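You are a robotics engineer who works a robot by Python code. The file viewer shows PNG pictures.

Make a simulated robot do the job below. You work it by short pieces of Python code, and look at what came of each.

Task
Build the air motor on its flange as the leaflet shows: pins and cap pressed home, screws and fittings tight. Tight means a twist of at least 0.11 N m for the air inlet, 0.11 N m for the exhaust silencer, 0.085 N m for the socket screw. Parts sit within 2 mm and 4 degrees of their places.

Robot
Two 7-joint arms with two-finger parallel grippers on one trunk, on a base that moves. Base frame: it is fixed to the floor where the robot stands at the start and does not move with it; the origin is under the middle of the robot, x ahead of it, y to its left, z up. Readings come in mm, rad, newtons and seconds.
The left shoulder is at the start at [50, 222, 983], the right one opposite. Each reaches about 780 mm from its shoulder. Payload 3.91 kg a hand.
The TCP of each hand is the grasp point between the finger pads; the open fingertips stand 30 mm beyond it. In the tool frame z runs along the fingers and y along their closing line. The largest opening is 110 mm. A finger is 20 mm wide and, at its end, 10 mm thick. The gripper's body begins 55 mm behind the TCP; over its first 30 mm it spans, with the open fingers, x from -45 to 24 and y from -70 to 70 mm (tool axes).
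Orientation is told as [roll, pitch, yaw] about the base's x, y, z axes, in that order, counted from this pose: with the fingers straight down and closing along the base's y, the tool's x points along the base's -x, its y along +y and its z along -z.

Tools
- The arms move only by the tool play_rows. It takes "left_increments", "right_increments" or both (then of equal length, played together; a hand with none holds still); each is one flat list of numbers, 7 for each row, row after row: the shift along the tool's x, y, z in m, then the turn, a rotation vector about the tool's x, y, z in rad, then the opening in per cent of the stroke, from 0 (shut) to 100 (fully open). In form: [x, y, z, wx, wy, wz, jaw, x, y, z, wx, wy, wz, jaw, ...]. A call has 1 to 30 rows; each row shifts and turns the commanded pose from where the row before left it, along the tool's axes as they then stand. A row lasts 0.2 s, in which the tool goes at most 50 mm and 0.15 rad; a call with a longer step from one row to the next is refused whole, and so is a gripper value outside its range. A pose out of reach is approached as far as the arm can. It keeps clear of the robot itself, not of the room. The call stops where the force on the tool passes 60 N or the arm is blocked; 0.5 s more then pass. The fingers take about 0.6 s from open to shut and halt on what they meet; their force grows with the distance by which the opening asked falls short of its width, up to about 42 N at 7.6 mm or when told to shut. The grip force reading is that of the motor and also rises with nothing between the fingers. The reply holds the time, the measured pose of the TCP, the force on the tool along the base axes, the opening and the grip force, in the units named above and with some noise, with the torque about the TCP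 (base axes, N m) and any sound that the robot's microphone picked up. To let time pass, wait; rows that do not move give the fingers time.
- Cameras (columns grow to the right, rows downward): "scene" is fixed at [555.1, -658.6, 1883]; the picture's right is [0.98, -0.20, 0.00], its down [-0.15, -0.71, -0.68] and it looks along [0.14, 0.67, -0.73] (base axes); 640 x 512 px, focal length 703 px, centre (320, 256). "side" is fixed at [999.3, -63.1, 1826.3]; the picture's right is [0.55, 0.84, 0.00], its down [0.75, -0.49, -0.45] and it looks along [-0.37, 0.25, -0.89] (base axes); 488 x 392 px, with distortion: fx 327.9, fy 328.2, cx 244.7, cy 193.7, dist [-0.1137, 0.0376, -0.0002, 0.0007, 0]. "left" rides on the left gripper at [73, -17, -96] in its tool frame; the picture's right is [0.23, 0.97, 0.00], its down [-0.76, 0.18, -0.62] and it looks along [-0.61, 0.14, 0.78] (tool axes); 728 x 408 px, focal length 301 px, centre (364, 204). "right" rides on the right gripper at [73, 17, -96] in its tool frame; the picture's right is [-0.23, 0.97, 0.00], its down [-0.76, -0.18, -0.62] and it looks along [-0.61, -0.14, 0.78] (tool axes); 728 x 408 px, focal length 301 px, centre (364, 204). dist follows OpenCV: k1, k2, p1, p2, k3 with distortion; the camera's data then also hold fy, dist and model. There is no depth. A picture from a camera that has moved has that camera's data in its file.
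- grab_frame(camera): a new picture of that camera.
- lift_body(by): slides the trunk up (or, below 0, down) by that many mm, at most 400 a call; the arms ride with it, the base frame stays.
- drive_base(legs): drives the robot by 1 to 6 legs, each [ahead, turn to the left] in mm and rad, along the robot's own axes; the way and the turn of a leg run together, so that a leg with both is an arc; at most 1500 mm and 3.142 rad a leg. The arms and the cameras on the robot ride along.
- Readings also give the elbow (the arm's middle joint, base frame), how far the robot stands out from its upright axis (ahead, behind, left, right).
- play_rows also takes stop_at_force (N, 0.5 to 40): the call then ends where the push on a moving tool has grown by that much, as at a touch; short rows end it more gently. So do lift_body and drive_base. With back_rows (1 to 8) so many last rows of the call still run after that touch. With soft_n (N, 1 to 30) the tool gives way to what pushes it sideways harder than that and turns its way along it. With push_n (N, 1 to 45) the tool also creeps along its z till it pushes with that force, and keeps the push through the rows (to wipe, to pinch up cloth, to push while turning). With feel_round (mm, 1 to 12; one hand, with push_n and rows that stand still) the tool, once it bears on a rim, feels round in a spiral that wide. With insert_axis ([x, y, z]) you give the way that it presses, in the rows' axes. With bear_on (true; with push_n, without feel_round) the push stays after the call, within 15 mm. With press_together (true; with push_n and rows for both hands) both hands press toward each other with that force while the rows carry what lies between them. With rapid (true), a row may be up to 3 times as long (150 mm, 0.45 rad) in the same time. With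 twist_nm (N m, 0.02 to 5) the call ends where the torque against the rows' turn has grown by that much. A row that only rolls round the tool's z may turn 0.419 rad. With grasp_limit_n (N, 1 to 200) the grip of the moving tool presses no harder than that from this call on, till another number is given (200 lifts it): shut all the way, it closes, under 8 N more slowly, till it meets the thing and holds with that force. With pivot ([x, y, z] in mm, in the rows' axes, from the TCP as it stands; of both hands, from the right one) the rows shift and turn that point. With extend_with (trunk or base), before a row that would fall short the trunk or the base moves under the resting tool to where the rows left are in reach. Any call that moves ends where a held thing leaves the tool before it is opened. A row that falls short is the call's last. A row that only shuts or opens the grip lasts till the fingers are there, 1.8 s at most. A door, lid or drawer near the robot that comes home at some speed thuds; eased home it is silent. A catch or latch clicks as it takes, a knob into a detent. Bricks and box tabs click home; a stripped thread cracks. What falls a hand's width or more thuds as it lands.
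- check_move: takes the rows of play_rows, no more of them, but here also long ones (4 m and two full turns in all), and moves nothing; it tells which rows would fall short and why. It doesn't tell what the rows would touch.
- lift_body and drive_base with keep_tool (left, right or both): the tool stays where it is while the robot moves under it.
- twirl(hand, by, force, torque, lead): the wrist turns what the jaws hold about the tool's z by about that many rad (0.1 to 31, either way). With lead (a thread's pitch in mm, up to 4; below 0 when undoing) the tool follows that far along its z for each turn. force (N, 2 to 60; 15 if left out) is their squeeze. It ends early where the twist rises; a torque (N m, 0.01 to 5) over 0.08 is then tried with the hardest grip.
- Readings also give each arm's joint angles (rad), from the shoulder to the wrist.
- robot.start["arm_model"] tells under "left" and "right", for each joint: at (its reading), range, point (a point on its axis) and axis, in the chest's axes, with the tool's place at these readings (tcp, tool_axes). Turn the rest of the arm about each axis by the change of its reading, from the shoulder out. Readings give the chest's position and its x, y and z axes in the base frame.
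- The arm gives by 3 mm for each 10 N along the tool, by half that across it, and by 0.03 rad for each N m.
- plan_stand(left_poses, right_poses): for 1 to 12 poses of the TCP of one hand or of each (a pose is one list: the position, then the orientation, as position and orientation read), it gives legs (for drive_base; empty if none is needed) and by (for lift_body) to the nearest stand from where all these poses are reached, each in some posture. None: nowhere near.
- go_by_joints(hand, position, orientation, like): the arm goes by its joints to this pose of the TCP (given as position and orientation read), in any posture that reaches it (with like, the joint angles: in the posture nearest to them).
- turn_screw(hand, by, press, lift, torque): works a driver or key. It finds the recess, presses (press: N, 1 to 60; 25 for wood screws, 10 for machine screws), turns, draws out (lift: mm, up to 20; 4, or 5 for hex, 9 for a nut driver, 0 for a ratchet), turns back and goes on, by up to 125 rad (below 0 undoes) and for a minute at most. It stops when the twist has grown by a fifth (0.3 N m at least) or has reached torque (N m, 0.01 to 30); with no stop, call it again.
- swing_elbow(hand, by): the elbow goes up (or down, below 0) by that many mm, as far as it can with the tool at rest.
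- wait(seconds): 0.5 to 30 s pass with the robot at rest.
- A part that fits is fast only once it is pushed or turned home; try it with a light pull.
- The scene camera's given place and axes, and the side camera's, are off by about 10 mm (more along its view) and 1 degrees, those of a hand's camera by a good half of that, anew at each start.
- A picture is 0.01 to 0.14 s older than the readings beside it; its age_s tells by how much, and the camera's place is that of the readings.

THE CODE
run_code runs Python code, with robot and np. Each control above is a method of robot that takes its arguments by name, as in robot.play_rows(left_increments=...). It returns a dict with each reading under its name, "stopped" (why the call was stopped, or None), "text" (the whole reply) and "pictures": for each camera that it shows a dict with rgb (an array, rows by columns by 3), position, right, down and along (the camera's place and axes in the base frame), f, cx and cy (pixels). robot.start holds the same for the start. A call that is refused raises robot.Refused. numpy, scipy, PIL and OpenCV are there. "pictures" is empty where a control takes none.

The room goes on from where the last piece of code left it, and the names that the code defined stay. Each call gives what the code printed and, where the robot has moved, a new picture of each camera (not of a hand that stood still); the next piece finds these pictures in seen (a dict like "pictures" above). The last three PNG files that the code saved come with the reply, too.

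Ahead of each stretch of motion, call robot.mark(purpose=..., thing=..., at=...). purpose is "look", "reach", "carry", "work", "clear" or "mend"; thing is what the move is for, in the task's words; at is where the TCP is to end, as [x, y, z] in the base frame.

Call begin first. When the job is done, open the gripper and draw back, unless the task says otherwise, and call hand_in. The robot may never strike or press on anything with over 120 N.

Request:
begin()

```text
The code runs in /workdir/runs/start0.
t: 0.0
left_position: [478.8, 304.1, 1118.6]
left_orientation: [0.0, -0.001, 0.001]
left_contact_force: [0.7, -0.3, -0.6]
left_ft_torque: [-0.03, 0.01, 0.0]
left_width: 110.2
left_finger_force: 0.1
left_joint angles: [2.428, 0.543, -2.079, 0.89, -1.0, 2.011, -2.852]
left_elbow: [231.4, 361.8, 1175.7]
right_position: [390.6, -102.1, 1179.4]
right_orientation: [0.0, 0.001, 0.001]
right_contact_force: [0.5, 0.1, 0.5]
right_ft_torque: [0.01, -0.01, 0.02]
right_width: 110.1
right_finger_force: 0.0
right_joint angles: [2.611, 0.244, -1.962, 1.037, -0.649, 2.011, -2.34]
right_elbow: [209.4, -278.5, 1231.8]
trunk travel left (down, up): [-225.0, 257.0]
robot x, y, heading: [2.0, 2.8, -0.003]
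stands out: [525.0, 293.0, 429.0, 349.0]
chest position: [0.3, 0.0, 983.6]
chest axes: [[1.0, 0.0, 0.0], [0.0, 1.0, 0.0], [0.0, 0.0, 1.0]]
at 0 s; pictures: scene, right, left, side
```

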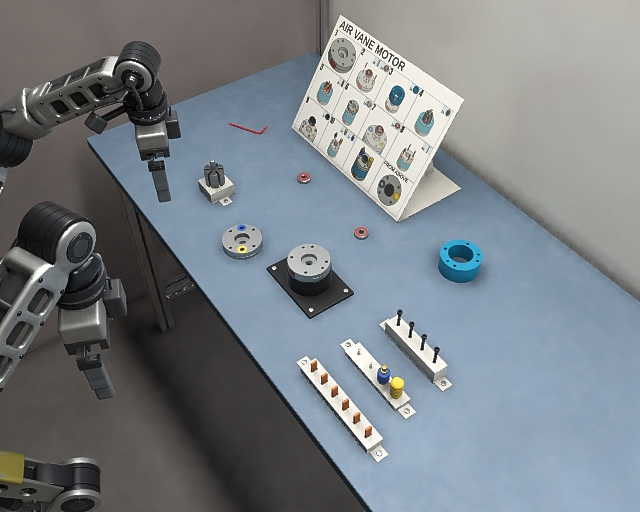

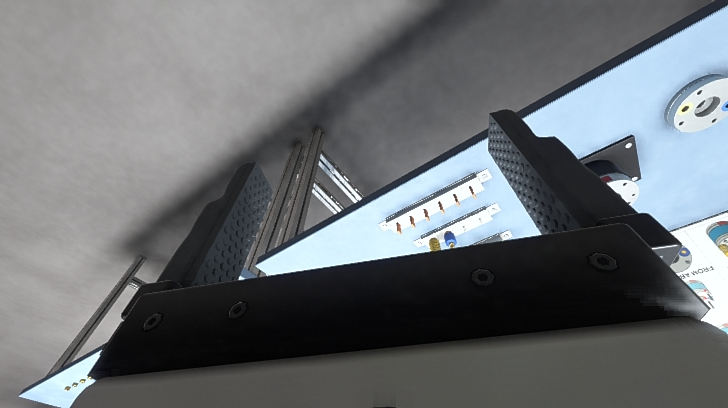

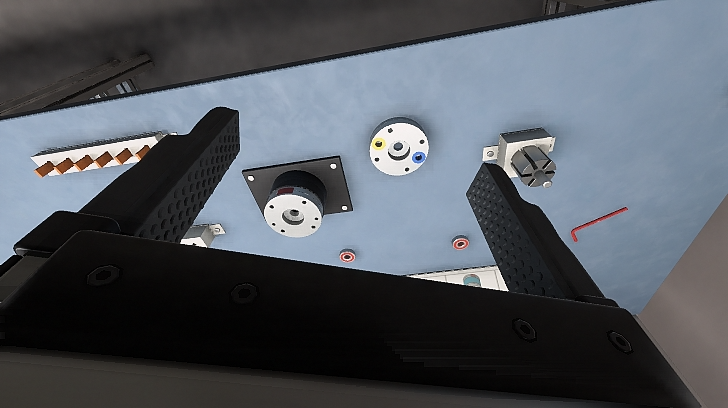

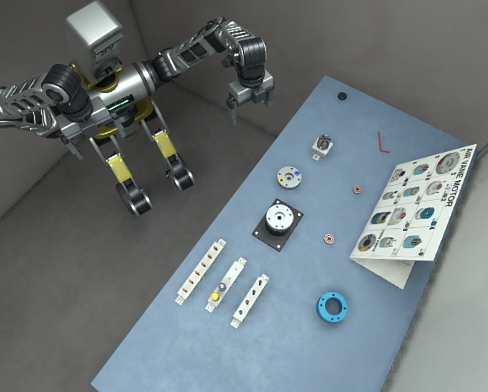

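```python
from PIL import Image
import cv2, os
S=robot.start
print(S.keys())
for k,p in S['pictures'].items():
    print(k,{a:(b if a!='rgb' else b.shape) for a,b in p.items()})
print(S['arm_model'])
def crop(p,x0,y0,x1,y1,s,name):
    im=p['rgb'] if isinstance(p,dict) else p
    c=Image.fromarray(im[y0:y1,x0:x1]).resize((int((x1-x0)*s),int((y1-y0)*s)),Image.BICUBIC)
    c.save(name)
P=S['pictures']
crop(P['scene'],280,5,480,230,5,'a.png')
crop(P['side'],340,130,488,300,6,'b.png')
crop(P['scene'],190,140,500,470,4,'c.png')
```

```text
dict_keys(['stopped', 'text', 't', 'left_position', 'left_orientation', 'left_contact_force', 'left_ft_torque', 'left_width', 'left_finger_force', 'left_joint angles', 'left_elbow', 'right_position', 'right_orientation', 'right_contact_force', 'right_ft_torque', 'right_width', 'right_finger_force', 'right_joint angles', 'right_elbow', 'trunk travel left (down, up)', 'robot x, y, heading', 'stands out', 'chest position', 'chest axes', 'pictures', 'arm_model'])
scene {'position': array([ 555.1, -658.6, 1883. ]), 'right': array([ 0.9793, -0.2024,  0.    ]), 'down': array([-0.1477, -0.7146, -0.6838]), 'along': array([ 0.1384,  0.6696, -0.7297]), 'f': 703.4, 'cx': 320.0, 'cy': 256.0, 'age_s': 0.058, 'rgb': (512, 640, 3)}
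right {'position': array([ 317.7,  -85.3, 1274.2]), 'right': array([2.275e-01, 9.737e-01, 7.000e-04]), 'down': array([ 0.7627, -0.1786,  0.6217]), 'along': array([ 0.6054, -0.141 , -0.7833]), 'f': 301.1, 'cx': 364.0, 'cy': 204.0, 'age_s': 0.022, 'rgb': (408, 728, 3)}
left {'position': array([ 406.9,  287.4, 1213.9]), 'right': array([-2.277e-01,  9.737e-01, -3.000e-04]), 'down': array([0.761 , 0.1782, 0.6238]), 'along': array([ 0.6075,  0.1418, -0.7816]), 'f': 301.1, 'cx': 364.0, 'cy': 204.0, 'age_s': 0.024, 'rgb': (408, 728, 3)}
side {'position': array([ 999.3,  -63.1, 1826.3]), 'right': array([0.5498, 0.8353, 0.    ]), 'down': array([ 0.7469, -0.4916, -0.4477]), 'along': array([-0.3739,  0.2461, -0.8942]), 'f': 327.9, 'cx': 244.7, 'cy': 193.7, 'fy': 328.2, 'dist': array([-0.1137,  0.0376, -0.0002,  0.0007,  0.    ]), 'model': 'radial', 'age_s': 0.09, 'rgb': (392, 488, 3)}
{'left': {'at': [2.42845, 0.54262, -2.07851, 0.89082, -0.99972, 2.00992, -2.85239], 'range': [[-1.15192, 2.96706], [-0.40143, 2.56563], [-2.56563, 2.56563], [0.03491, 2.51327], [-2.86234, 2.86234], [-2.00713, 2.00713], [-3.00197, 3.00197]], 'point': [[50.0, 157.8, 0.0], [50.0, 222.2, 0.0], [100.0, 268.3, 57.8], [230.0, 360.9, 193.2], [310.3, 354.7, 242.2], [480.2, 304.3, 325.5], [480.2, 304.3, 270.5]], 'axis': [[0.0, -1.0, 0.0], [-0.7564, 0.0, 0.6542], [-0.5602, -0.5164, -0.6477], [0.4968, 0.4163, -0.7615], [-0.8677, 0.2572, -0.4254], [0.2843, 0.9587, -0.0002], [-0.0002, 0.0002, 1.0]], 'slides': [False, False, False, False, False, False, False], 'tcp': [480.3, 304.3, 135.5], 'tool_axes': [[-1.0, -0.001, -0.0002], [-0.001, 1.0, -0.0002], [0.0002, -0.0002, -1.0]]}, 'right': {'at': [2.61084, 0.24365, -1.9614, 1.03742, -0.64944, 2.00992, -2.34031], 'range': [[-1.15192, 2.96706], [-0.40143, 2.56563], [-2.56563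, 2.56563], [0.03491, 2.51327], [-2.86234, 2.86234], [-2.00713, 2.00713], [-3.00197, 3.00197]], 'point': [[50.0, -157.8, 0.0], [50.0, -222.2, 0.0], [93.9, -243.8, 74.7], [205.0, -276.1, 249.1], [267.0, -229.4, 302.7], [390.3, -102.1, 386.0], [390.3, -102.1, 331.0]], 'axis': [[0.0, -1.0, 0.0], [0.8624, 0.0, -0.5062], [0.4912, -0.2412, 0.837], [-0.751, 0.3695, 0.5472], [0.6297, 0.6501, 0.4253], [-0.7182, 0.6958, -0.0002], [0.0002, -0.0001, -1.0]], 'slides': [False, False, False, False, False, False, False], 'tcp': [390.4, -102.1, 196.0], 'tool_axes': [[-1.0, 0.0001, -0.0002], [0.0001, 1.0, -0.0001], [0.0002, -0.0001, -1.0]]}}
at 0 s; pictures: a.png, b.png, c.png
```

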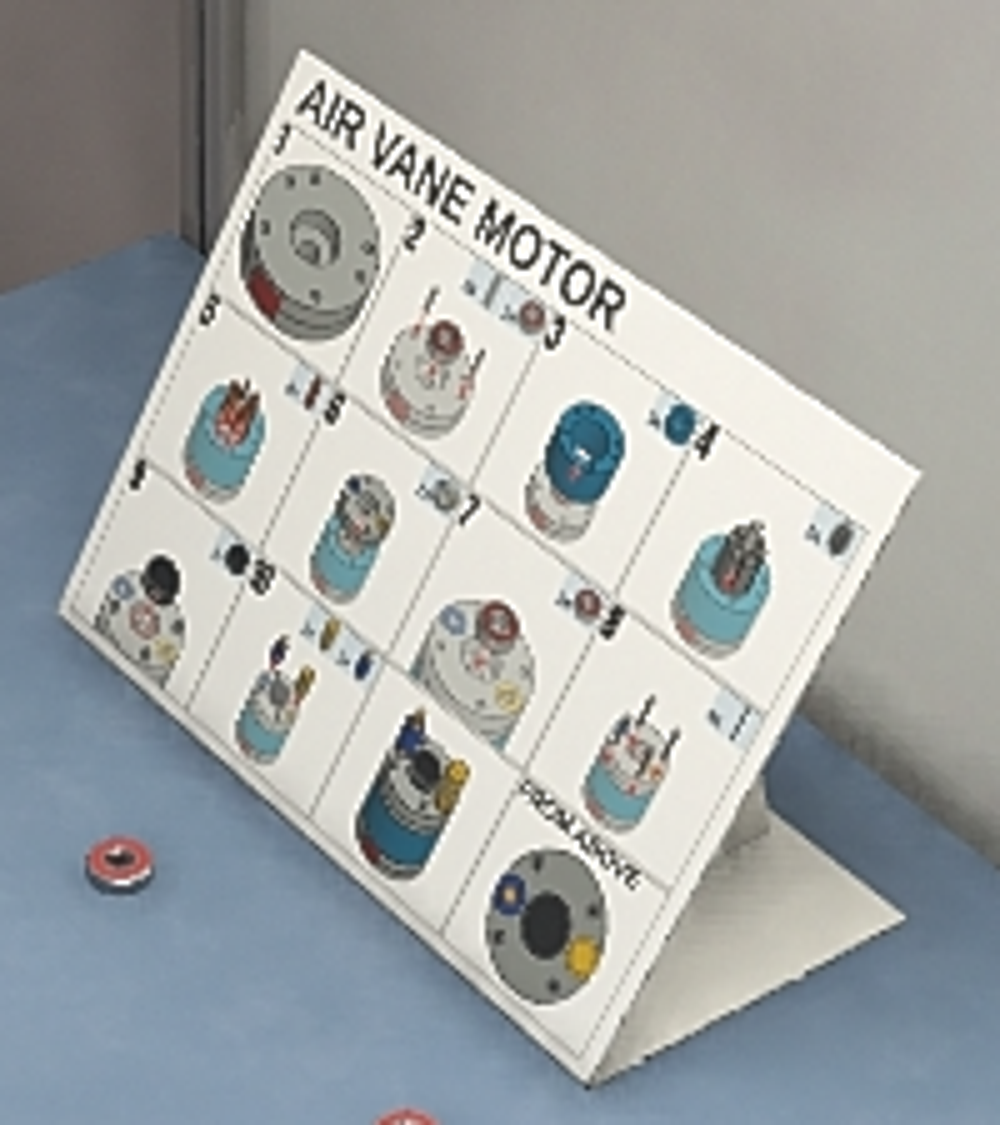

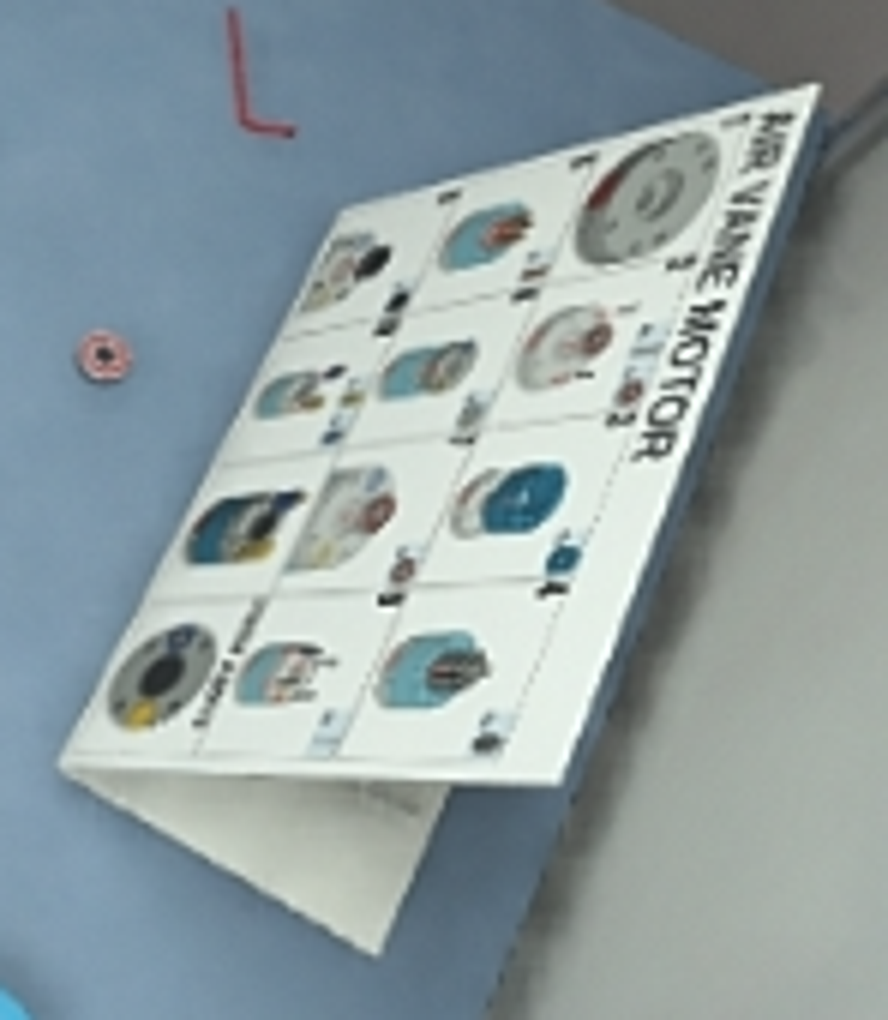

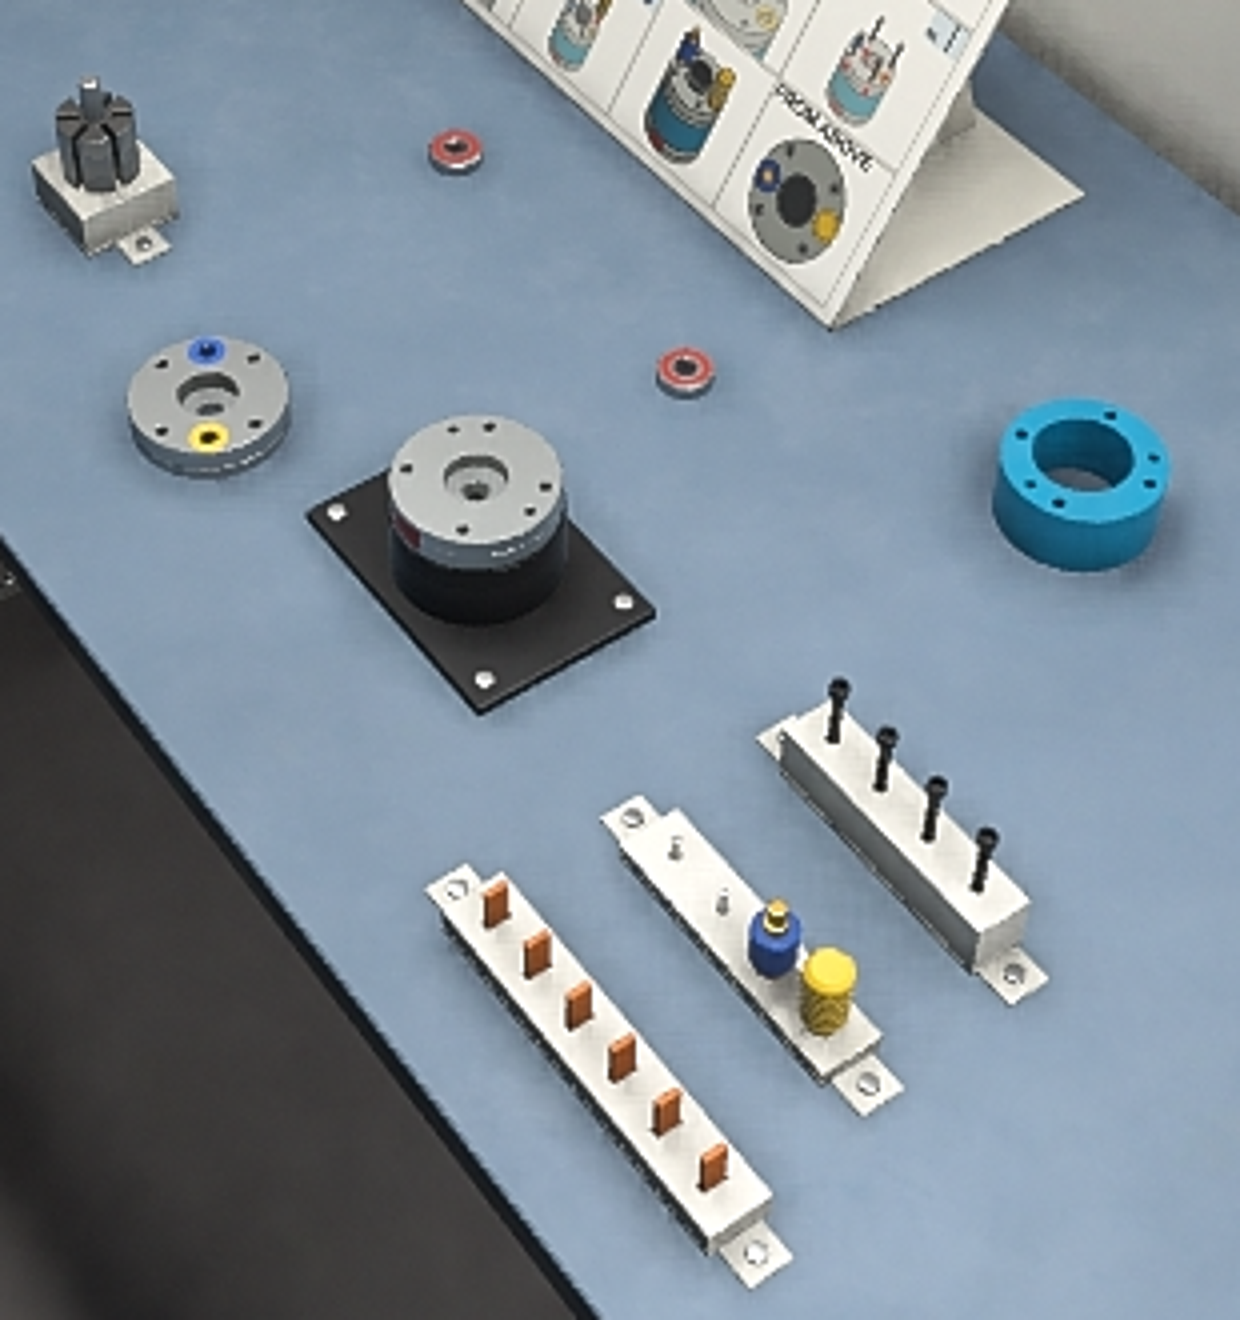

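```python
import time
def avg(cam,n=8):
    acc=None
    for i in range(n):
        r=robot.grab_frame(camera=cam)
        p=r['pictures'][cam]
        a=p['rgb'].astype(np.float32)
        acc=a if acc is None else acc+a
    q=dict(p); q['rgb']=np.clip(acc/n+0.5,0,255).astype(np.uint8); q['fl']=acc/n
    q['r']=r
    return q
t0=time.time()
A={c:avg(c,10) for c in ['scene','side','left','right']}
print(time.time()-t0, A['right']['r']['text'])
src=np.float32([[280+303/5,5+48/5],[280+921/5,5+471/5],[280+590/5,5+1085/5],[280+58/5,5+608/5]])
W,H=1600,1280
M=cv2.getPerspectiveTransform(src-0.5,np.float32([[0,0],[W,0],[W,H],[0,H]]))
Image.fromarray(cv2.warpPerspective(A['scene']['rgb'],M,(W,H),flags=cv2.INTER_LANCZOS4)).save('a.png')
crop(A['left'],220,90,660,300,3.5,'b.png')
crop(A['side'],160,60,420,340,5,'c.png')
```

```text
20.35290813446045 taken
at 0 s; pictures: a.png, b.png, c.png
```

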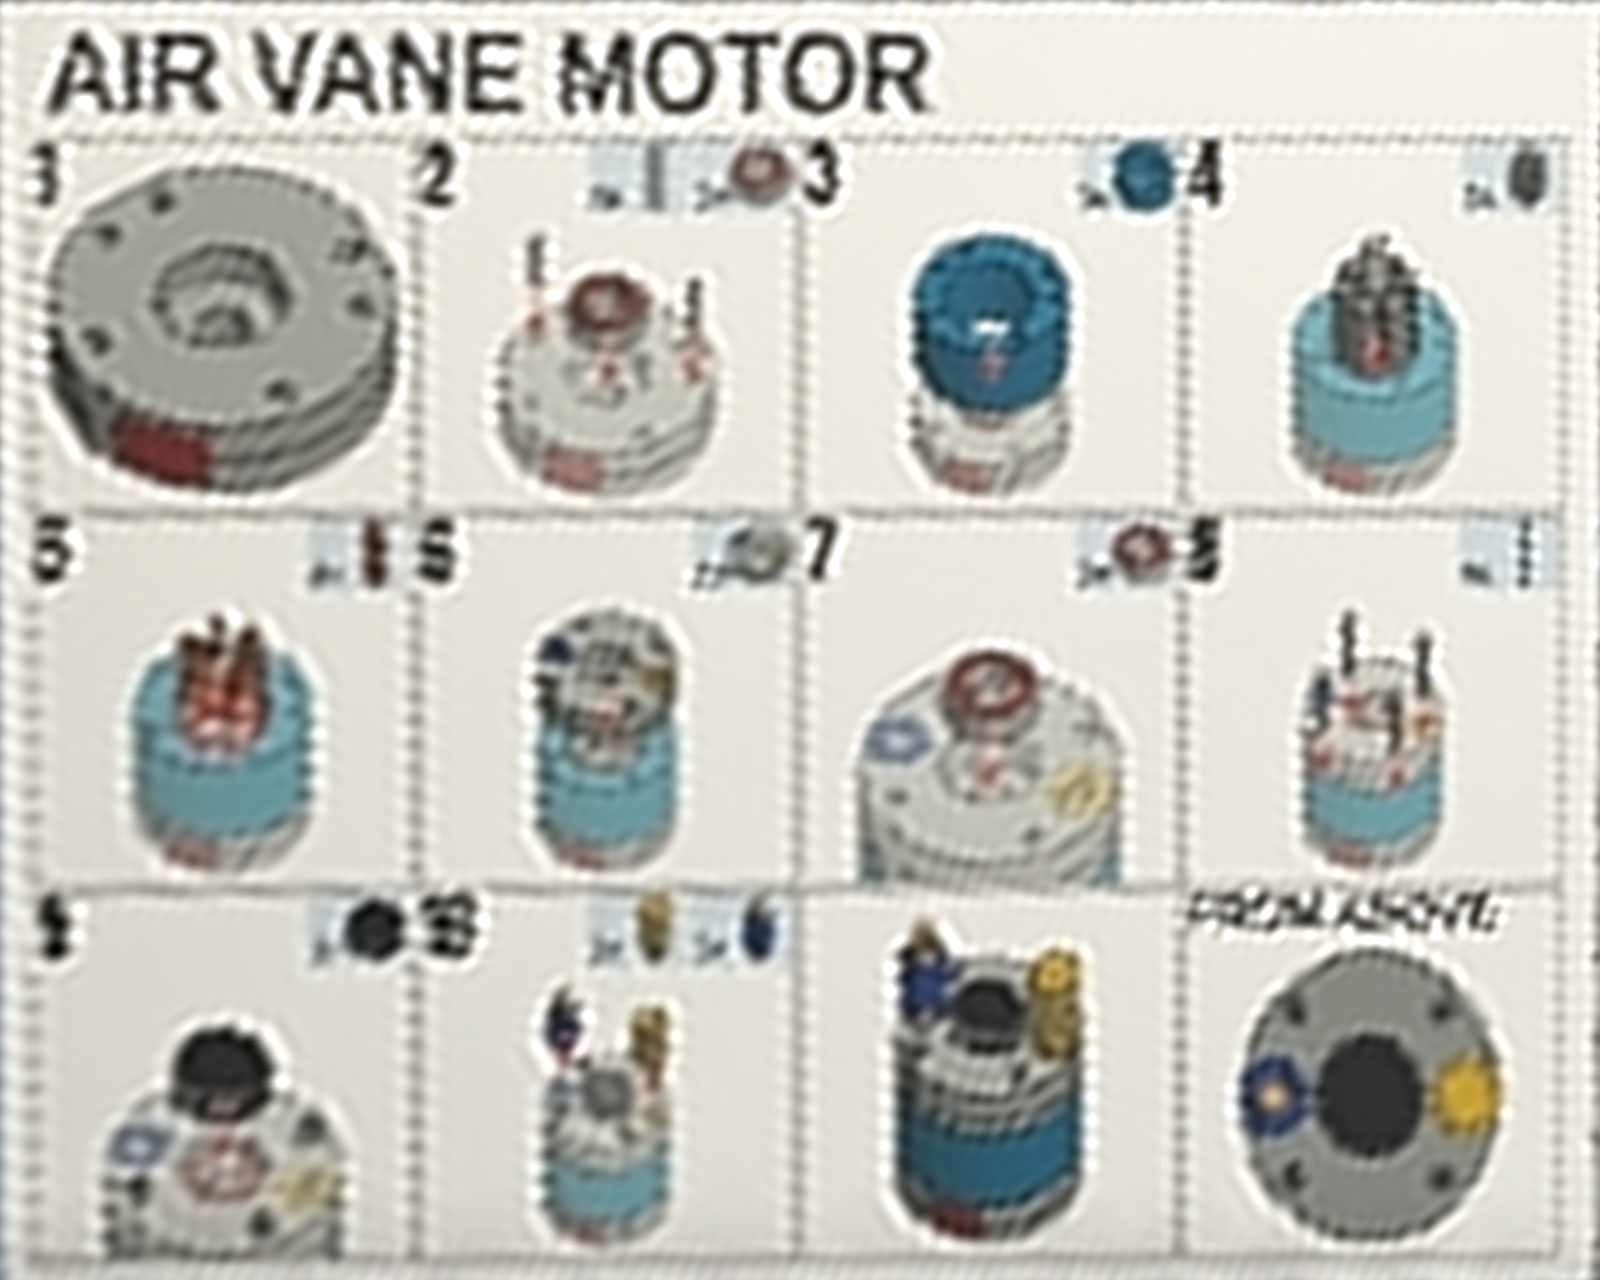

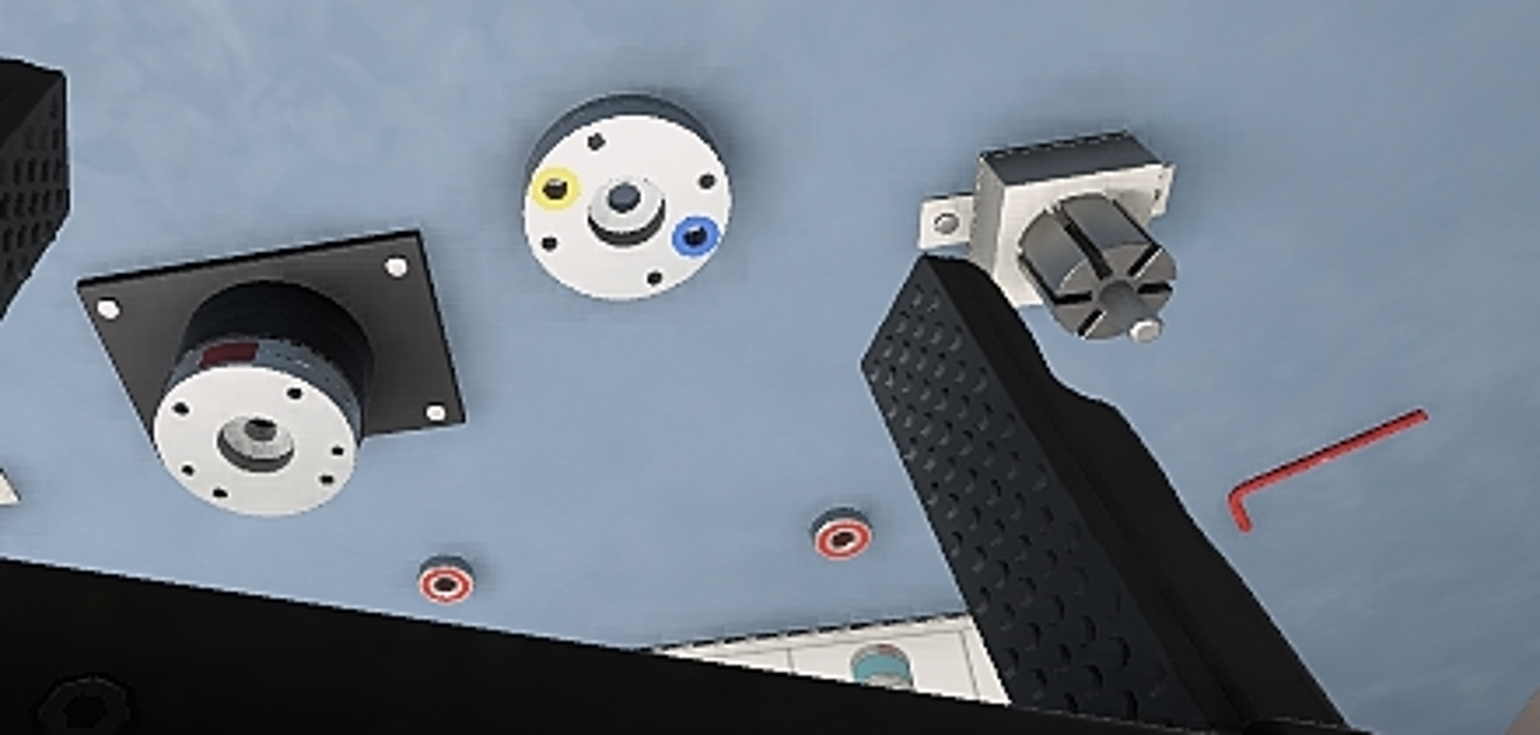

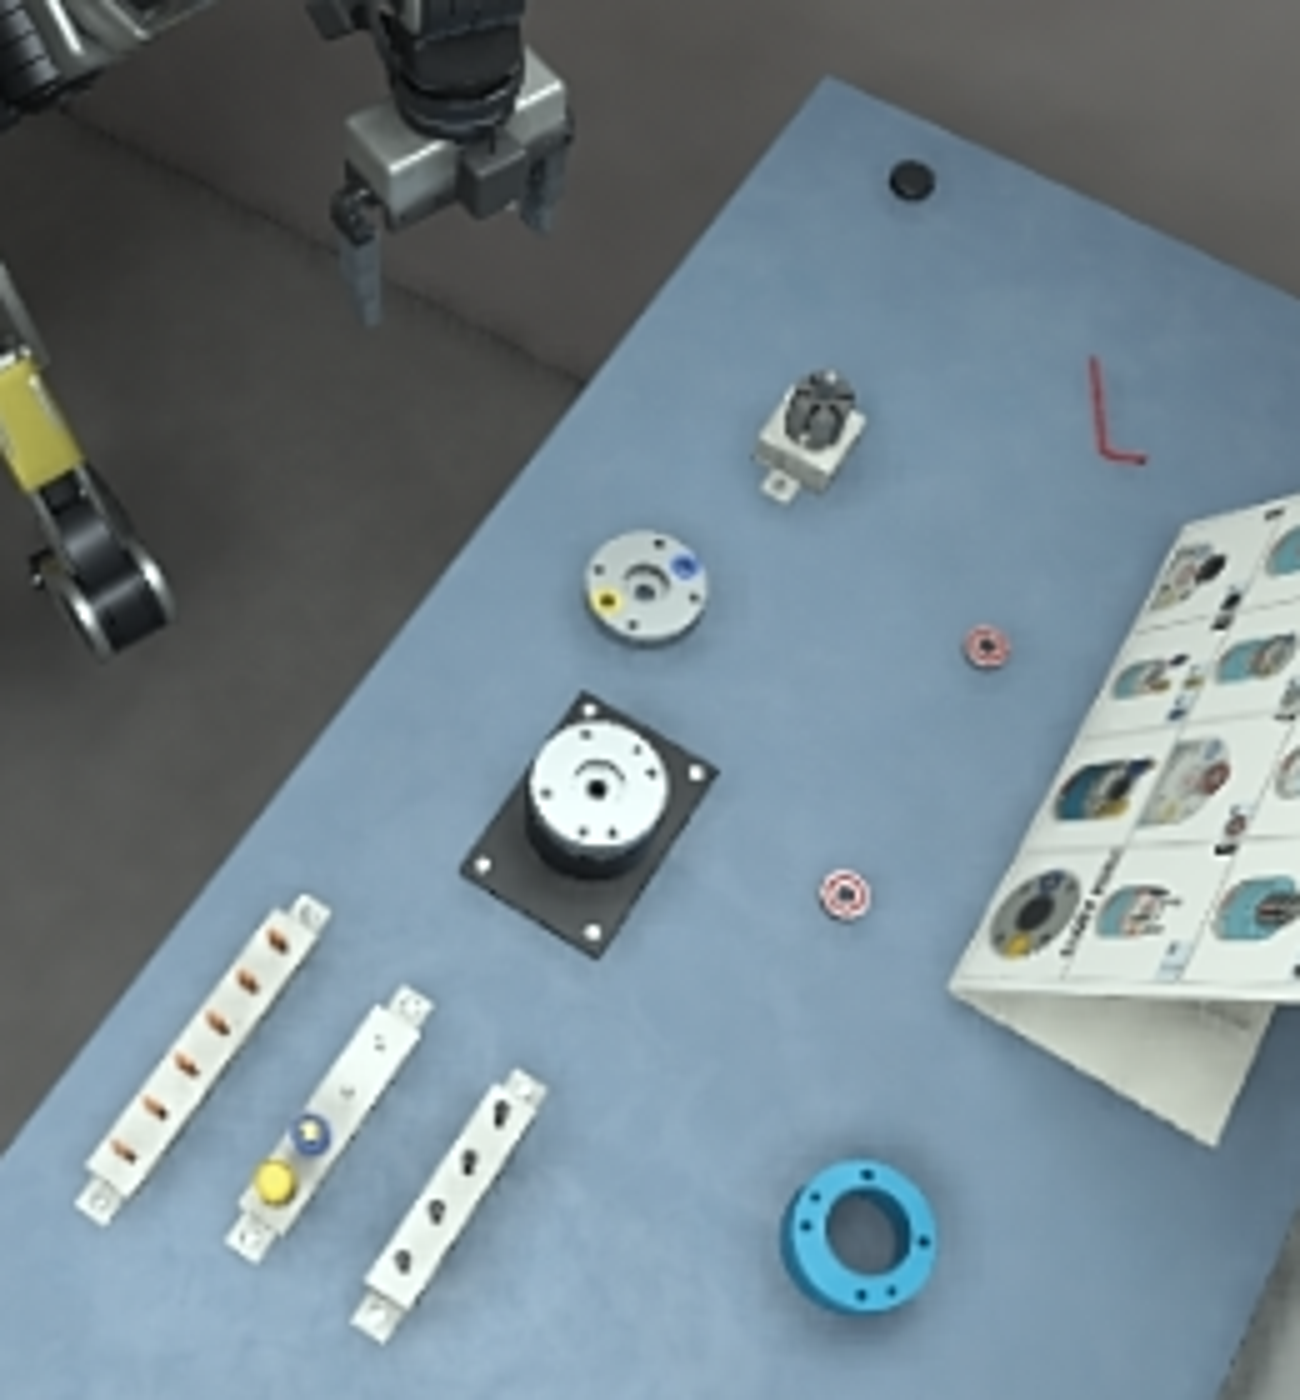

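```python
from scipy.spatial.transform import Rotation as Rot
from scipy.optimize import least_squares
from PIL import ImageDraw
np.set_printoptions(precision=3,suppress=True,linewidth=160)
def camR(p):
    R=np.array([p['right'],p['down'],p['along']],float).T
    u,s,vt=np.linalg.svd(R); return u@vt
def proj(p,X):
    X=np.atleast_2d(X).astype(float)
    c=(X-p['position'])@camR(p)
    x=c[:,0]/c[:,2]; y=c[:,1]/c[:,2]
    if 'dist' in p:
        k1,k2,p1,p2,k3=p['dist']; r2=x*x+y*y; d=1+k1*r2+k2*r2*r2+k3*r2**3
        x,y=x*d+2*p1*x*y+p2*(r2+2*x*x), y*d+p1*(r2+2*y*y)+2*p2*x*y
    return np.c_[p['f']*x+p['cx'],p.get('fy',p['f'])*y+p['cy']]
def ray(p,uv):
    x=(uv[0]-p['cx'])/p['f']; y=(uv[1]-p['cy'])/p.get('fy',p['f'])
    if 'dist' in p:
        x,y=cv2.undistortPoints(np.array([[[x,y]]],float),np.eye(3),np.array(p['dist']))[0,0]
    d=camR(p)@np.array([x,y,1.]); return d/np.linalg.norm(d)
def onz(p,uv,z):
    d=ray(p,uv); return p['position']+d*(z-p['position'][2])/d[2]
def tri(obs):
    Aa=np.zeros((3,3)); b=np.zeros(3)
    for p,uv in obs:
        d=ray(p,uv); M=np.eye(3)-np.outer(d,d); Aa+=M; b+=M@p['position']
    X=np.linalg.solve(Aa,b)
    return X,[np.round(proj(p,X)[0]-uv,1) for p,uv in obs]
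# pixel convention: continuous coordinates, pixel i spans [i,i+1)
def sc(x,y): return np.array([190+x/4,140+y/4])
def sd(x,y): return np.array([160+x/5,60+y/5])
def lf(x,y): return np.array([220+x/3.5,90+y/3.5])
F={
'bolt_nl':dict(scene=sc(336,512),side=sd(589,709),left=lf(396,266)),
'bolt_nr':dict(scene=sc(485,679),side=sd(483,864),left=lf(108,308)),
'bolt_fr':dict(scene=sc(623,601),side=sd(593,932)),
'bolt_fl':dict(side=sd(696,773),left=lf(435,412)),
'f_nl':dict(scene=sc(406,468),side=sd(586,735),left=lf(294,393)),
'f_nr':dict(scene=sc(462,529),side=sd(546,793),left=lf(181,408)),
'f_pr':dict(scene=sc(530,511),side=sd(583,832),left=lf(187,470)),
'f_fr':dict(scene=sc(545,486),side=sd(612,833),left=lf(220,493)),
'f_fl':dict(scene=sc(489,427),side=sd(651,773),left=lf(327,480)),
'f_pl':dict(scene=sc(453,429),side=sd(637,750),left=lf(337,451)),
'e_y':dict(scene=sc(208,437),side=sd(607,600),left=lf(555,188)),
'e_b':dict(scene=sc(206,350),side=sd(685,567),left=lf(695,236)),
'e_1':dict(scene=sc(161,430),side=sd(599,570),left=lf(596,141)),
'e_2':dict(scene=sc(162,364),side=sd(659,544),left=lf(707,181)),
'e_3':dict(scene=sc(254,358),side=sd(694,598),left=lf(654,277)),
'e_4':dict(scene=sc(255,424),side=sd(633,625),left=lf(549,243)),
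'b1':dict(scene=sc(686,367),side=sd(845,894),left=lf(445,584)),
'b2':dict(scene=sc(456,147),side=sd(987,646),left=lf(842,538)),
'rot_top':dict(scene=sc(91,84),side=sd(830,377),left=lf(1144,330)),
'rot_bolt':dict(scene=sc(144,243),side=sd(780,484),left=lf(946,222)),
'yel':dict(scene=sc(830,968),side=sd(274,1183)),
'blu':dict(scene=sc(777,908),side=sd(309,1131)),
'pin1':dict(scene=sc(676,840),side=sd(379,1040)),
'pin2':dict(scene=sc(723,894),side=sd(346,1090)),
's1':dict(scene=sc(840,685),side=sd(503,1108)),
's4':dict(scene=sc(988,836),side=sd(404,1258)),
'v1':dict(scene=sc(496,888),side=sd(276,936)),
'v6':dict(scene=sc(713,1150),side=sd(121,1148)),
'c1':dict(scene=sc(1021,435),side=sd(867,1174)),
'c2':dict(scene=sc(1110,415),side=sd(924,1241)),
'c3':dict(scene=sc(1153,457),side=sd(892,1292)),
'c4':dict(scene=sc(1150,484),side=sd(861,1296)),
'c5':dict(scene=sc(1058,502),side=sd(806,1226)),
'c6':dict(scene=sc(1030,484),side=sd(816,1197)),
}
for k,o in F.items():
    X,e=tri([(A[c],uv) for c,uv in o.items()])
    print(k,X.round(1),e)
crop(A['right'],370,60,728,330,4,'a.png')
```

```text
bolt_nl [659.2 297.7 815. ] [array([1. , 3.4]), array([ 0.4, -1.9]), array([0.4, 2.5])]
bolt_nr [711.8 174.2 815.8] [array([0.9, 4. ]), array([ 0.4, -2. ]), array([0.6, 3.1])]
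bolt_fr [790.8 203.2 828.1] [array([3. , 1.8]), array([ 0.1, -2.2])]
bolt_fl [740.  329.1 805.5] [array([ 0.2, -0.1]), array([-0.3, -0.2])]
f_nl [692.2 265.3 874. ] [array([1.5, 3.8]), array([ 0.5, -2.2]), array([0.3, 2.5])]
f_nr [711.  220.4 874.4] [array([1.3, 3.9]), array([ 0.4, -2.1]), array([0.5, 2.7])]
f_pr [745.3 224.5 875.1] [array([1.4, 3.9]), array([ 0.5, -2.2]), array([0.4, 2.5])]
f_fr [755.9 239.2 875. ] [array([1.4, 3.8]), array([ 0.5, -2.1]), array([0.3, 2.3])]
f_fl [737.  284.3 874.6] [array([1.4, 3.7]), array([ 0.7, -2.1]), array([0. , 2.1])]
f_pl [719.3 286.4 874.5] [array([1.3, 3.7]), array([ 0.6, -2.1]), array([0. , 2.2])]
e_y [601.3 354.4 824.9] [array([0.9, 3.3]), array([ 0.4, -1.8]), array([0.1, 2.6])]
e_b [609.3 417.6 824.6] [array([1.3, 3.5]), array([ 0.4, -2. ]), array([0.1, 2.2])]
e_1 [578.1 364.8 824.2] [array([0.9, 3.3]), array([ 0.5, -1.9]), array([-0.1,  2.6])]
e_2 [584.4 413.7 823.8] [array([0.9, 3.2]), array([ 0.5, -1.8]), array([-0.2,  2.3])]
e_3 [633.1 407.5 823.9] [array([1. , 3.4]), array([ 0.5, -1.9]), array([0.1, 2.3])]
e_4 [626.9 358.5 824.6] [array([1.1, 3.4]), array([ 0.5, -1.9]), array([0.1, 2.4])]
b1 [859.5 359.9 816.1] [array([1.5, 4. ]), array([ 0.5, -2.2]), array([0.5, 2.3])]
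b2 [773.9 563.6 814.2] [array([1.7, 3.7]), array([ 0.4, -2.1]), array([0.6, 1.8])]
rot_top [570.7 565.6 896.1] [array([1.2, 2.7]), array([ 0.6, -2. ]), array([-1.2,  1. ])]
rot_bolt [586.2 527.6 808.1] [array([0.8, 3.1]), array([ 0.4, -1.7]), array([0.1, 2.2])]
yel [821.  -47.3 872.3] [array([3.7, 1.8]), array([ 0.2, -2.4])]
blu [806.8 -14.9 873.8] [array([3.7, 1.9]), array([ 0.2, -2.5])]
pin1 [778.4  50.3 842.7] [array([2.8, 1.5]), array([ 0.1, -1.9])]
pin2 [792.5  17.7 842.2] [array([3.3, 1.7]), array([ 0.1, -2.2])]
s1 [860.6  82.5 893.6] [array([3.2, 1.6]), array([ 0.1, -2.3])]
s4 [899.2  -9.7 894.4] [array([3.2, 1.4]), array([ 0.1, -2.2])]
v1 [692.3  30.9 857.4] [array([3. , 1.8]), array([ 0.1, -2. ])]
v6 [ 753.5 -112.3  858.5] [array([3.3, 1.7]), array([ 0.2, -2.1])]
c1 [1004.6  241.7  861.8] [array([3.4, 1.5]), array([-0. , -2.6])]
c2 [1052.4  244.3  863.8] [array([3.5, 1.5]), array([-0.1, -2.7])]
c3 [1063.1  210.8  865.4] [array([3.9, 1.5]), array([-0.1, -3. ])]
c4 [1055.2  194.8  864.6] [array([3.6, 1.4]), array([-0.1, -2.8])]
c5 [1007.3  193.5  863.2] [array([3.6, 1.5]), array([-0. , -2.7])]
c6 [998.  208.6 862.2] [array([3.5, 1.5]), array([-0. , -2.6])]
at 0 s; pictures: a.png
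```

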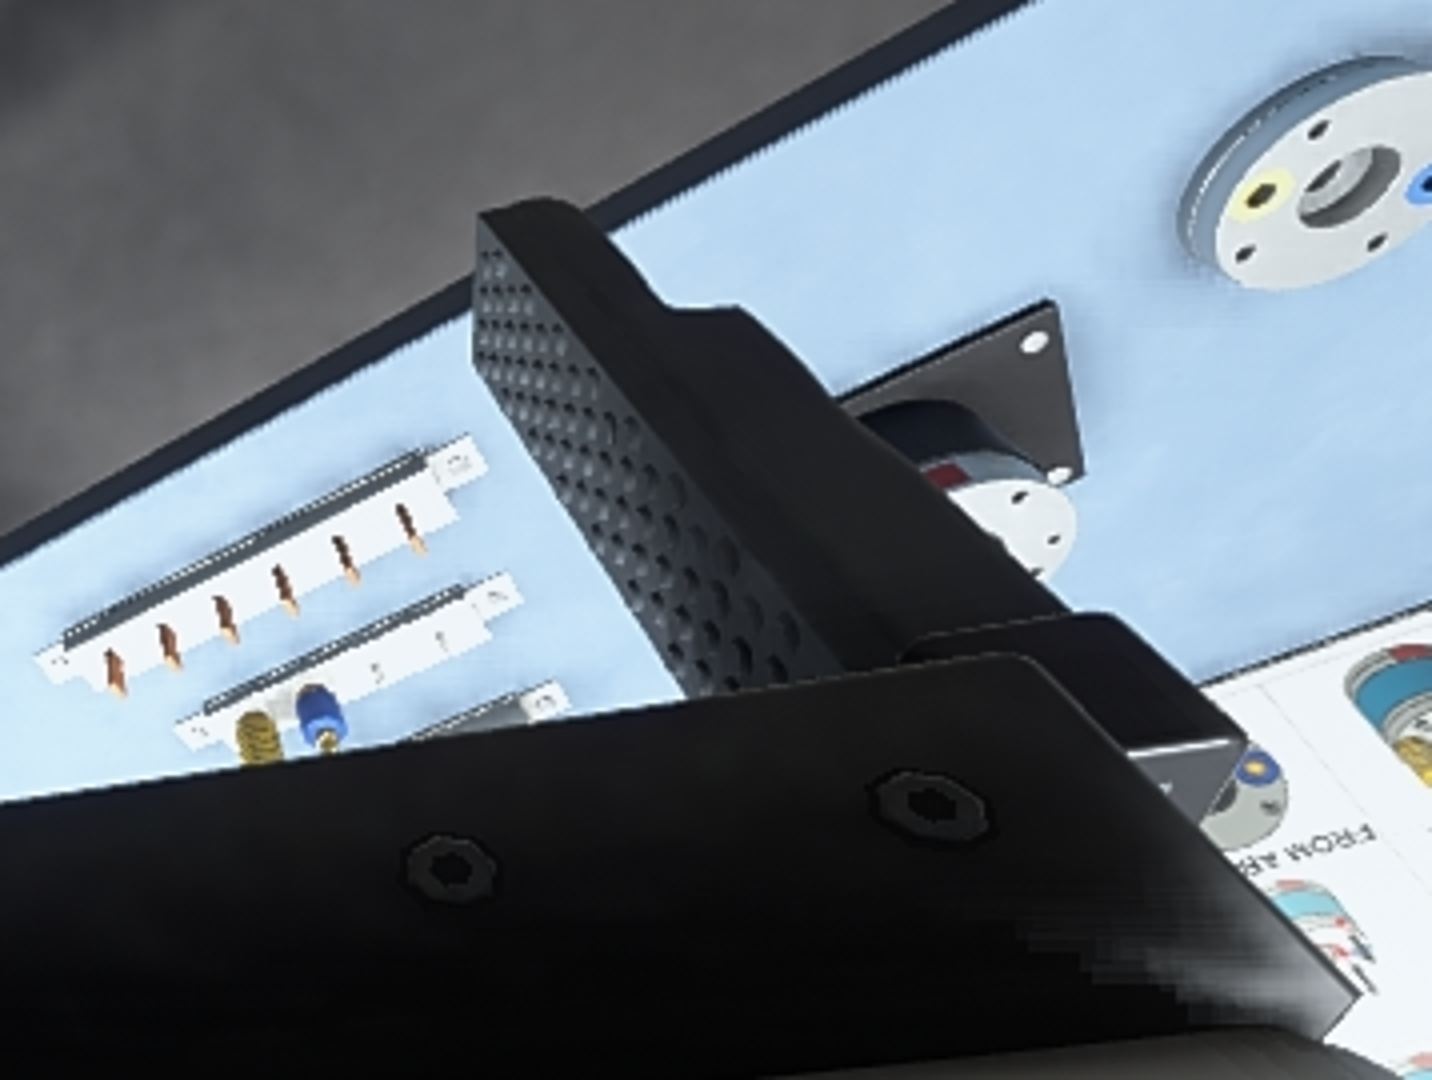

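```python
def rt(x,y): return np.array([370+x/4,60+y/4])
for k,uv in {'bolt_nl':rt(1034,342),'bolt_fl':rt(1059,473),'f_nl':rt(1019,497),'f_pl':rt(1053,540),'e_y':rt(1261,195),'e_1':rt(1318,129),'e_4':rt(1245,254),'e_3':rt(1376,243),
  'blu':rt(329,741),'v1':rt(418,545),'v6':rt(119,688)}.items(): F[k]['right']=uv
cams=['scene','side','left','right']
def adj(p,v):
    q=dict(p); R=Rot.from_rotvec(v[3:]).as_matrix()@camR(p)
    q['position']=p['position']+v[:3]; q['right'],q['down'],q['along']=R.T; return q
keys=list(F)
X0=np.array([tri([(A[c],uv) for c,uv in F[k].items()])[0] for k in keys])
groups=[[k for k in keys if k.startswith(s)] for s in ['bolt_','f_','e_','c']]+[['b1','b2'],['s1','s4'],['v1','v6'],['pin1','pin2']]
def res(v):
    C={c:adj(A[c],v[6*i:6*i+6]) for i,c in enumerate(cams)}
    X=dict(zip(keys,v[24:].reshape(-1,3)))
    r=[]
    for k in keys:
        for c,uv in F[k].items(): r+=list((proj(C[c],X[k])[0]-uv)/(0.25 if k[0] in 'bfec' and k!='blu' else 0.6))
    for i,c in enumerate(cams):
        s=(8,0.012) if i<2 else (3.5,0.007)
        r+=list(v[6*i:6*i+3]/s[0])+list(v[6*i+3:6*i+6]/s[1])
    for g in groups:
        z=np.array([X[k][2] for k in g]); r+=list((z-z.mean())/0.1)
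    return np.array(r)
sol=least_squares(res,np.r_[np.zeros(24),X0.ravel()],x_scale=np.r_[np.tile([1,1,1,.002,.002,.002],4),np.ones(X0.size)])
print(sol.cost,len(sol.fun)); print(sol.x[:24].reshape(4,6))
C0={c:adj(A[c],sol.x[6*i:6*i+6]) for i,c in enumerate(cams)}
X=dict(zip(keys,sol.x[24:].reshape(-1,3)))
for k in keys: print(k,X[k].round(1))
zt=X['b1'][2]-7
print('edge',[onz(C0['scene'],u,zt).round(0) for u in [(88,139),(200,290),(370,511),(318,52),(639,302)]])
print('cap',onz(C0['side'],sd(912,178),zt+10))
print('key',[onz(C0['left'],lf(*u),zt+1.5).round(1) for u in [(1426,414),(1233,497),(1247,531)]])
print('key',[onz(C0['side'],sd(*u),zt+1.5).round(1) for u in [(1093,357),(1105,455),(1146,462)]])
for n,u,w in [('leaf_tl',(280+303/5,5+48/5),(340+822/6,130+84/6)),('tr',(280+921/5,5+471/5),(340+562/6,130+783/6)),('br',(280+590/5,5+1085/5),(340+57/6,130+768/6)),('bl',(280+58/5,5+608/5),(340+338/6,130+211/6))]:
    print(n,tri([(C0['scene'],u),(C0['side'],w)]))
```

```text
23.114682703140478 248
[[-0.747 -2.264  4.079 -0.006  0.011 -0.011]
 [-3.288  5.899 -3.344 -0.001  0.006 -0.003]
 [ 1.956 -0.941 -3.313  0.005 -0.     0.   ]
 [-1.184  0.246  3.172 -0.008 -0.009  0.005]]
bolt_nl [656.1 297.6 813. ]
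bolt_nr [707.8 174.5 812.9]
bolt_fr [785.  207.3 812.9]
bolt_fl [733.3 330.2 813. ]
f_nl [688.9 265.3 871.9]
f_nr [707.5 220.5 871.9]
f_pr [741.9 224.6 871.9]
f_fr [752.6 239.2 871.9]
f_fl [734.1 284.2 871.9]
f_pl [716.4 286.3 871.9]
e_y [598.8 354.1 823.4]
e_b [607.  417.  823.4]
e_1 [575.6 364.2 823.4]
e_2 [582.1 412.9 823.4]
e_3 [630.5 406.4 823.4]
e_4 [624.2 358.1 823.4]
b1 [856.4 358.9 812.4]
b2 [771.8 561.5 812.4]
rot_top [569.9 564.7 895.9]
rot_bolt [584.5 526.1 807.5]
yel [814.  -45.3 855.4]
blu [799.7 -11.  852.3]
pin1 [771.8  53.4 826.1]
pin2 [785.5  20.2 826.1]
s1 [855.6  85.7 876.6]
s4 [894.2  -8.  876.6]
v1 [684.6  33.9 843.6]
v6 [ 745.  -111.5  843.6]
c1 [1002.3  246.3  841.8]
c2 [1051.3  249.5  841.8]
c3 [1062.2  216.4  841.8]
c4 [1054.   199.7  841.8]
c5 [1005.1  198.3  841.8]
c6 [995.6 213.1 841.8]
edge [array([278., 830., 805.]), array([502., 279., 805.]), array([ 717., -232.,  805.]), array([ 919., 1091.,  805.]), array([1340.,   57.,  805.])]
cap [413.15  808.837 815.424]
key [array([629.2, 812.2, 806.9]), array([701.1, 755.3, 806.9]), array([721.9, 779.6, 806.9])]
key [array([627.7, 811.9, 806.9]), array([699.9, 753.2, 806.9]), array([722.1, 775.7, 806.9])]
leaf_tl (array([ 917.502,  817.542, 1063.837]), [array([0.2, 0.2]), array([ 0. , -0.2])])
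tr (array([1079.793,  434.643, 1063.599]), [array([0.2, 0.1]), array([-0. , -0.2])])
br (array([942.832, 374.2  , 808.257]), [array([-0.1, -0. ]), array([-0.,  0.])])
bl (array([779.118, 751.634, 814.99 ]), [array([0.2, 0.2]), array([ 0. , -0.2])])
at 0 s; pictures: none, as the robot has not moved
```

```python
r=robot.grab_frame(camera='left'); print({k:v for k,v in r.items() if k!='pictures'})
for i in range(5):
    p=robot.grab_frame(camera='left')['pictures']['left']; print(p['position'],p['along'],p['right'],p['age_s'])
print([m for m in dir(robot) if not m.startswith('_')])
TH=0.398
U=np.array([np.cos(TH),np.sin(TH),0]); V=np.array([-np.sin(TH),np.cos(TH),0]); Z=np.array([0,0,1.])
FC=np.mean([X[k] for k in ['f_nl','f_nr','f_fr','f_fl']],0); print(FC)
def uv(P): return np.array([(P-FC)@U,(P-FC)@V,P[2]])
for k in keys: print(k,uv(X[k]).round(1),end='; ')
print()
lp=[[856,359,840,0,0,TH],[771,561,840,0,0,TH],[570,565,915,0,0,TH],[413,809,840,0,0,TH],[603,385,840,0,0,TH],[721,252,960,0,0,TH]]
rp=[[1028,223,850,0,0,TH-1.9],[721,252,920,0,0,TH],[745,-111,865,0,0,TH],[894,-8,900,0,0,TH],[721,252,1030,0,0,TH]]
print(robot.plan_stand(left_poses=lp,right_poses=rp))
print(robot.plan_stand(right_poses=rp))
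print(robot.plan_stand(left_poses=lp,right_poses=rp[1:]))
crop(A['side'],0,0,280,240,5,'a.png')
```

```text
{'stopped': None, 'text': 'taken', 'taken': ''}
[ 406.9  287.4 1213.9] [ 0.608  0.142 -0.782] [-0.228  0.974 -0.   ] 0.024
[ 406.9  287.4 1213.9] [ 0.608  0.142 -0.782] [-0.228  0.974 -0.   ] 0.024
[ 406.9  287.4 1213.9] [ 0.608  0.142 -0.782] [-0.228  0.974 -0.   ] 0.024
[ 406.9  287.4 1213.9] [ 0.608  0.142 -0.782] [-0.228  0.974 -0.   ] 0.024
[ 406.9  287.4 1213.9] [ 0.608  0.142 -0.782] [-0.228  0.974 -0.   ] 0.024
['Refused', 'start']
[720.763 252.334 871.868]
bolt_nl [-42.   66.8 813. ]; bolt_nr [-42.2 -66.7 812.9]; bolt_fr [ 41.8 -66.4 812.9]; bolt_fl [ 41.8  66.9 813. ]; f_nl [-24.3  24.3 871.9]; f_nr [-24.6 -24.2 871.9]; f_pr [  8.7 -33.8 871.9]; f_fr [ 24.3 -24.4 871.9]; f_fl [ 24.6  24.2 871.9]; f_pl [  9.1  33.  871.9]; e_y [-73.  141.  823.4]; e_b [-41.1 195.9 823.4]; e_1 [-90.5 159.4 823.4]; e_2 [-65.6 201.8 823.4]; e_3 [-23.5 177.  823.4]; e_4 [-48.  134.9 823.4]; b1 [166.4  45.6 812.4]; b2 [166.9 265.2 812.4]; rot_top [-18.  346.5 895.9]; rot_bolt [-19.5 305.2 807.5]; yel [ -29.4 -310.5  855.4]; blu [ -29.3 -273.4  852.3]; pin1 [ -30.  -203.2  826.1]; pin2 [ -30.3 -239.   826.1]; s1 [  59.7 -205.9  876.6]; s4 [  59.  -307.2  876.6]; v1 [-118.  -187.3  843.6]; v6 [-118.7 -344.8  843.6]; c1 [ 257.2 -114.7  841.8]; c2 [ 303.5 -130.7  841.8]; c3 [ 300.8 -165.4  841.8]; c4 [ 286.8 -177.7  841.8]; c5 [ 241.2 -160.   841.8]; c6 [ 238.1 -142.6  841.8]; 
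{'stopped': None, 'text': 'legs: [[0.0, 0.541], [437.3, 0.0], [0.0, -0.017]]\nby: 0.0', 'legs': [[0.0, 0.541], [437.3, 0.0], [0.0, -0.017]], 'by': 0.0, 'pictures': {}}
{'stopped': None, 'text': 'legs: [[0.0, 0.541], [437.3, 0.0], [0.0, -0.017]]\nby: 0.0', 'legs': [[0.0, 0.541], [437.3, 0.0], [0.0, -0.017]], 'by': 0.0, 'pictures': {}}
{'stopped': None, 'text': 'legs: [[0.0, 0.38], [403.9, 0.0], [0.0, -0.119]]\nby: 0.0', 'legs': [[0.0, 0.38], [403.9, 0.0], [0.0, -0.119]], 'by': 0.0, 'pictures': {}}
at 0 s; pictures: scene, side, a.png
```

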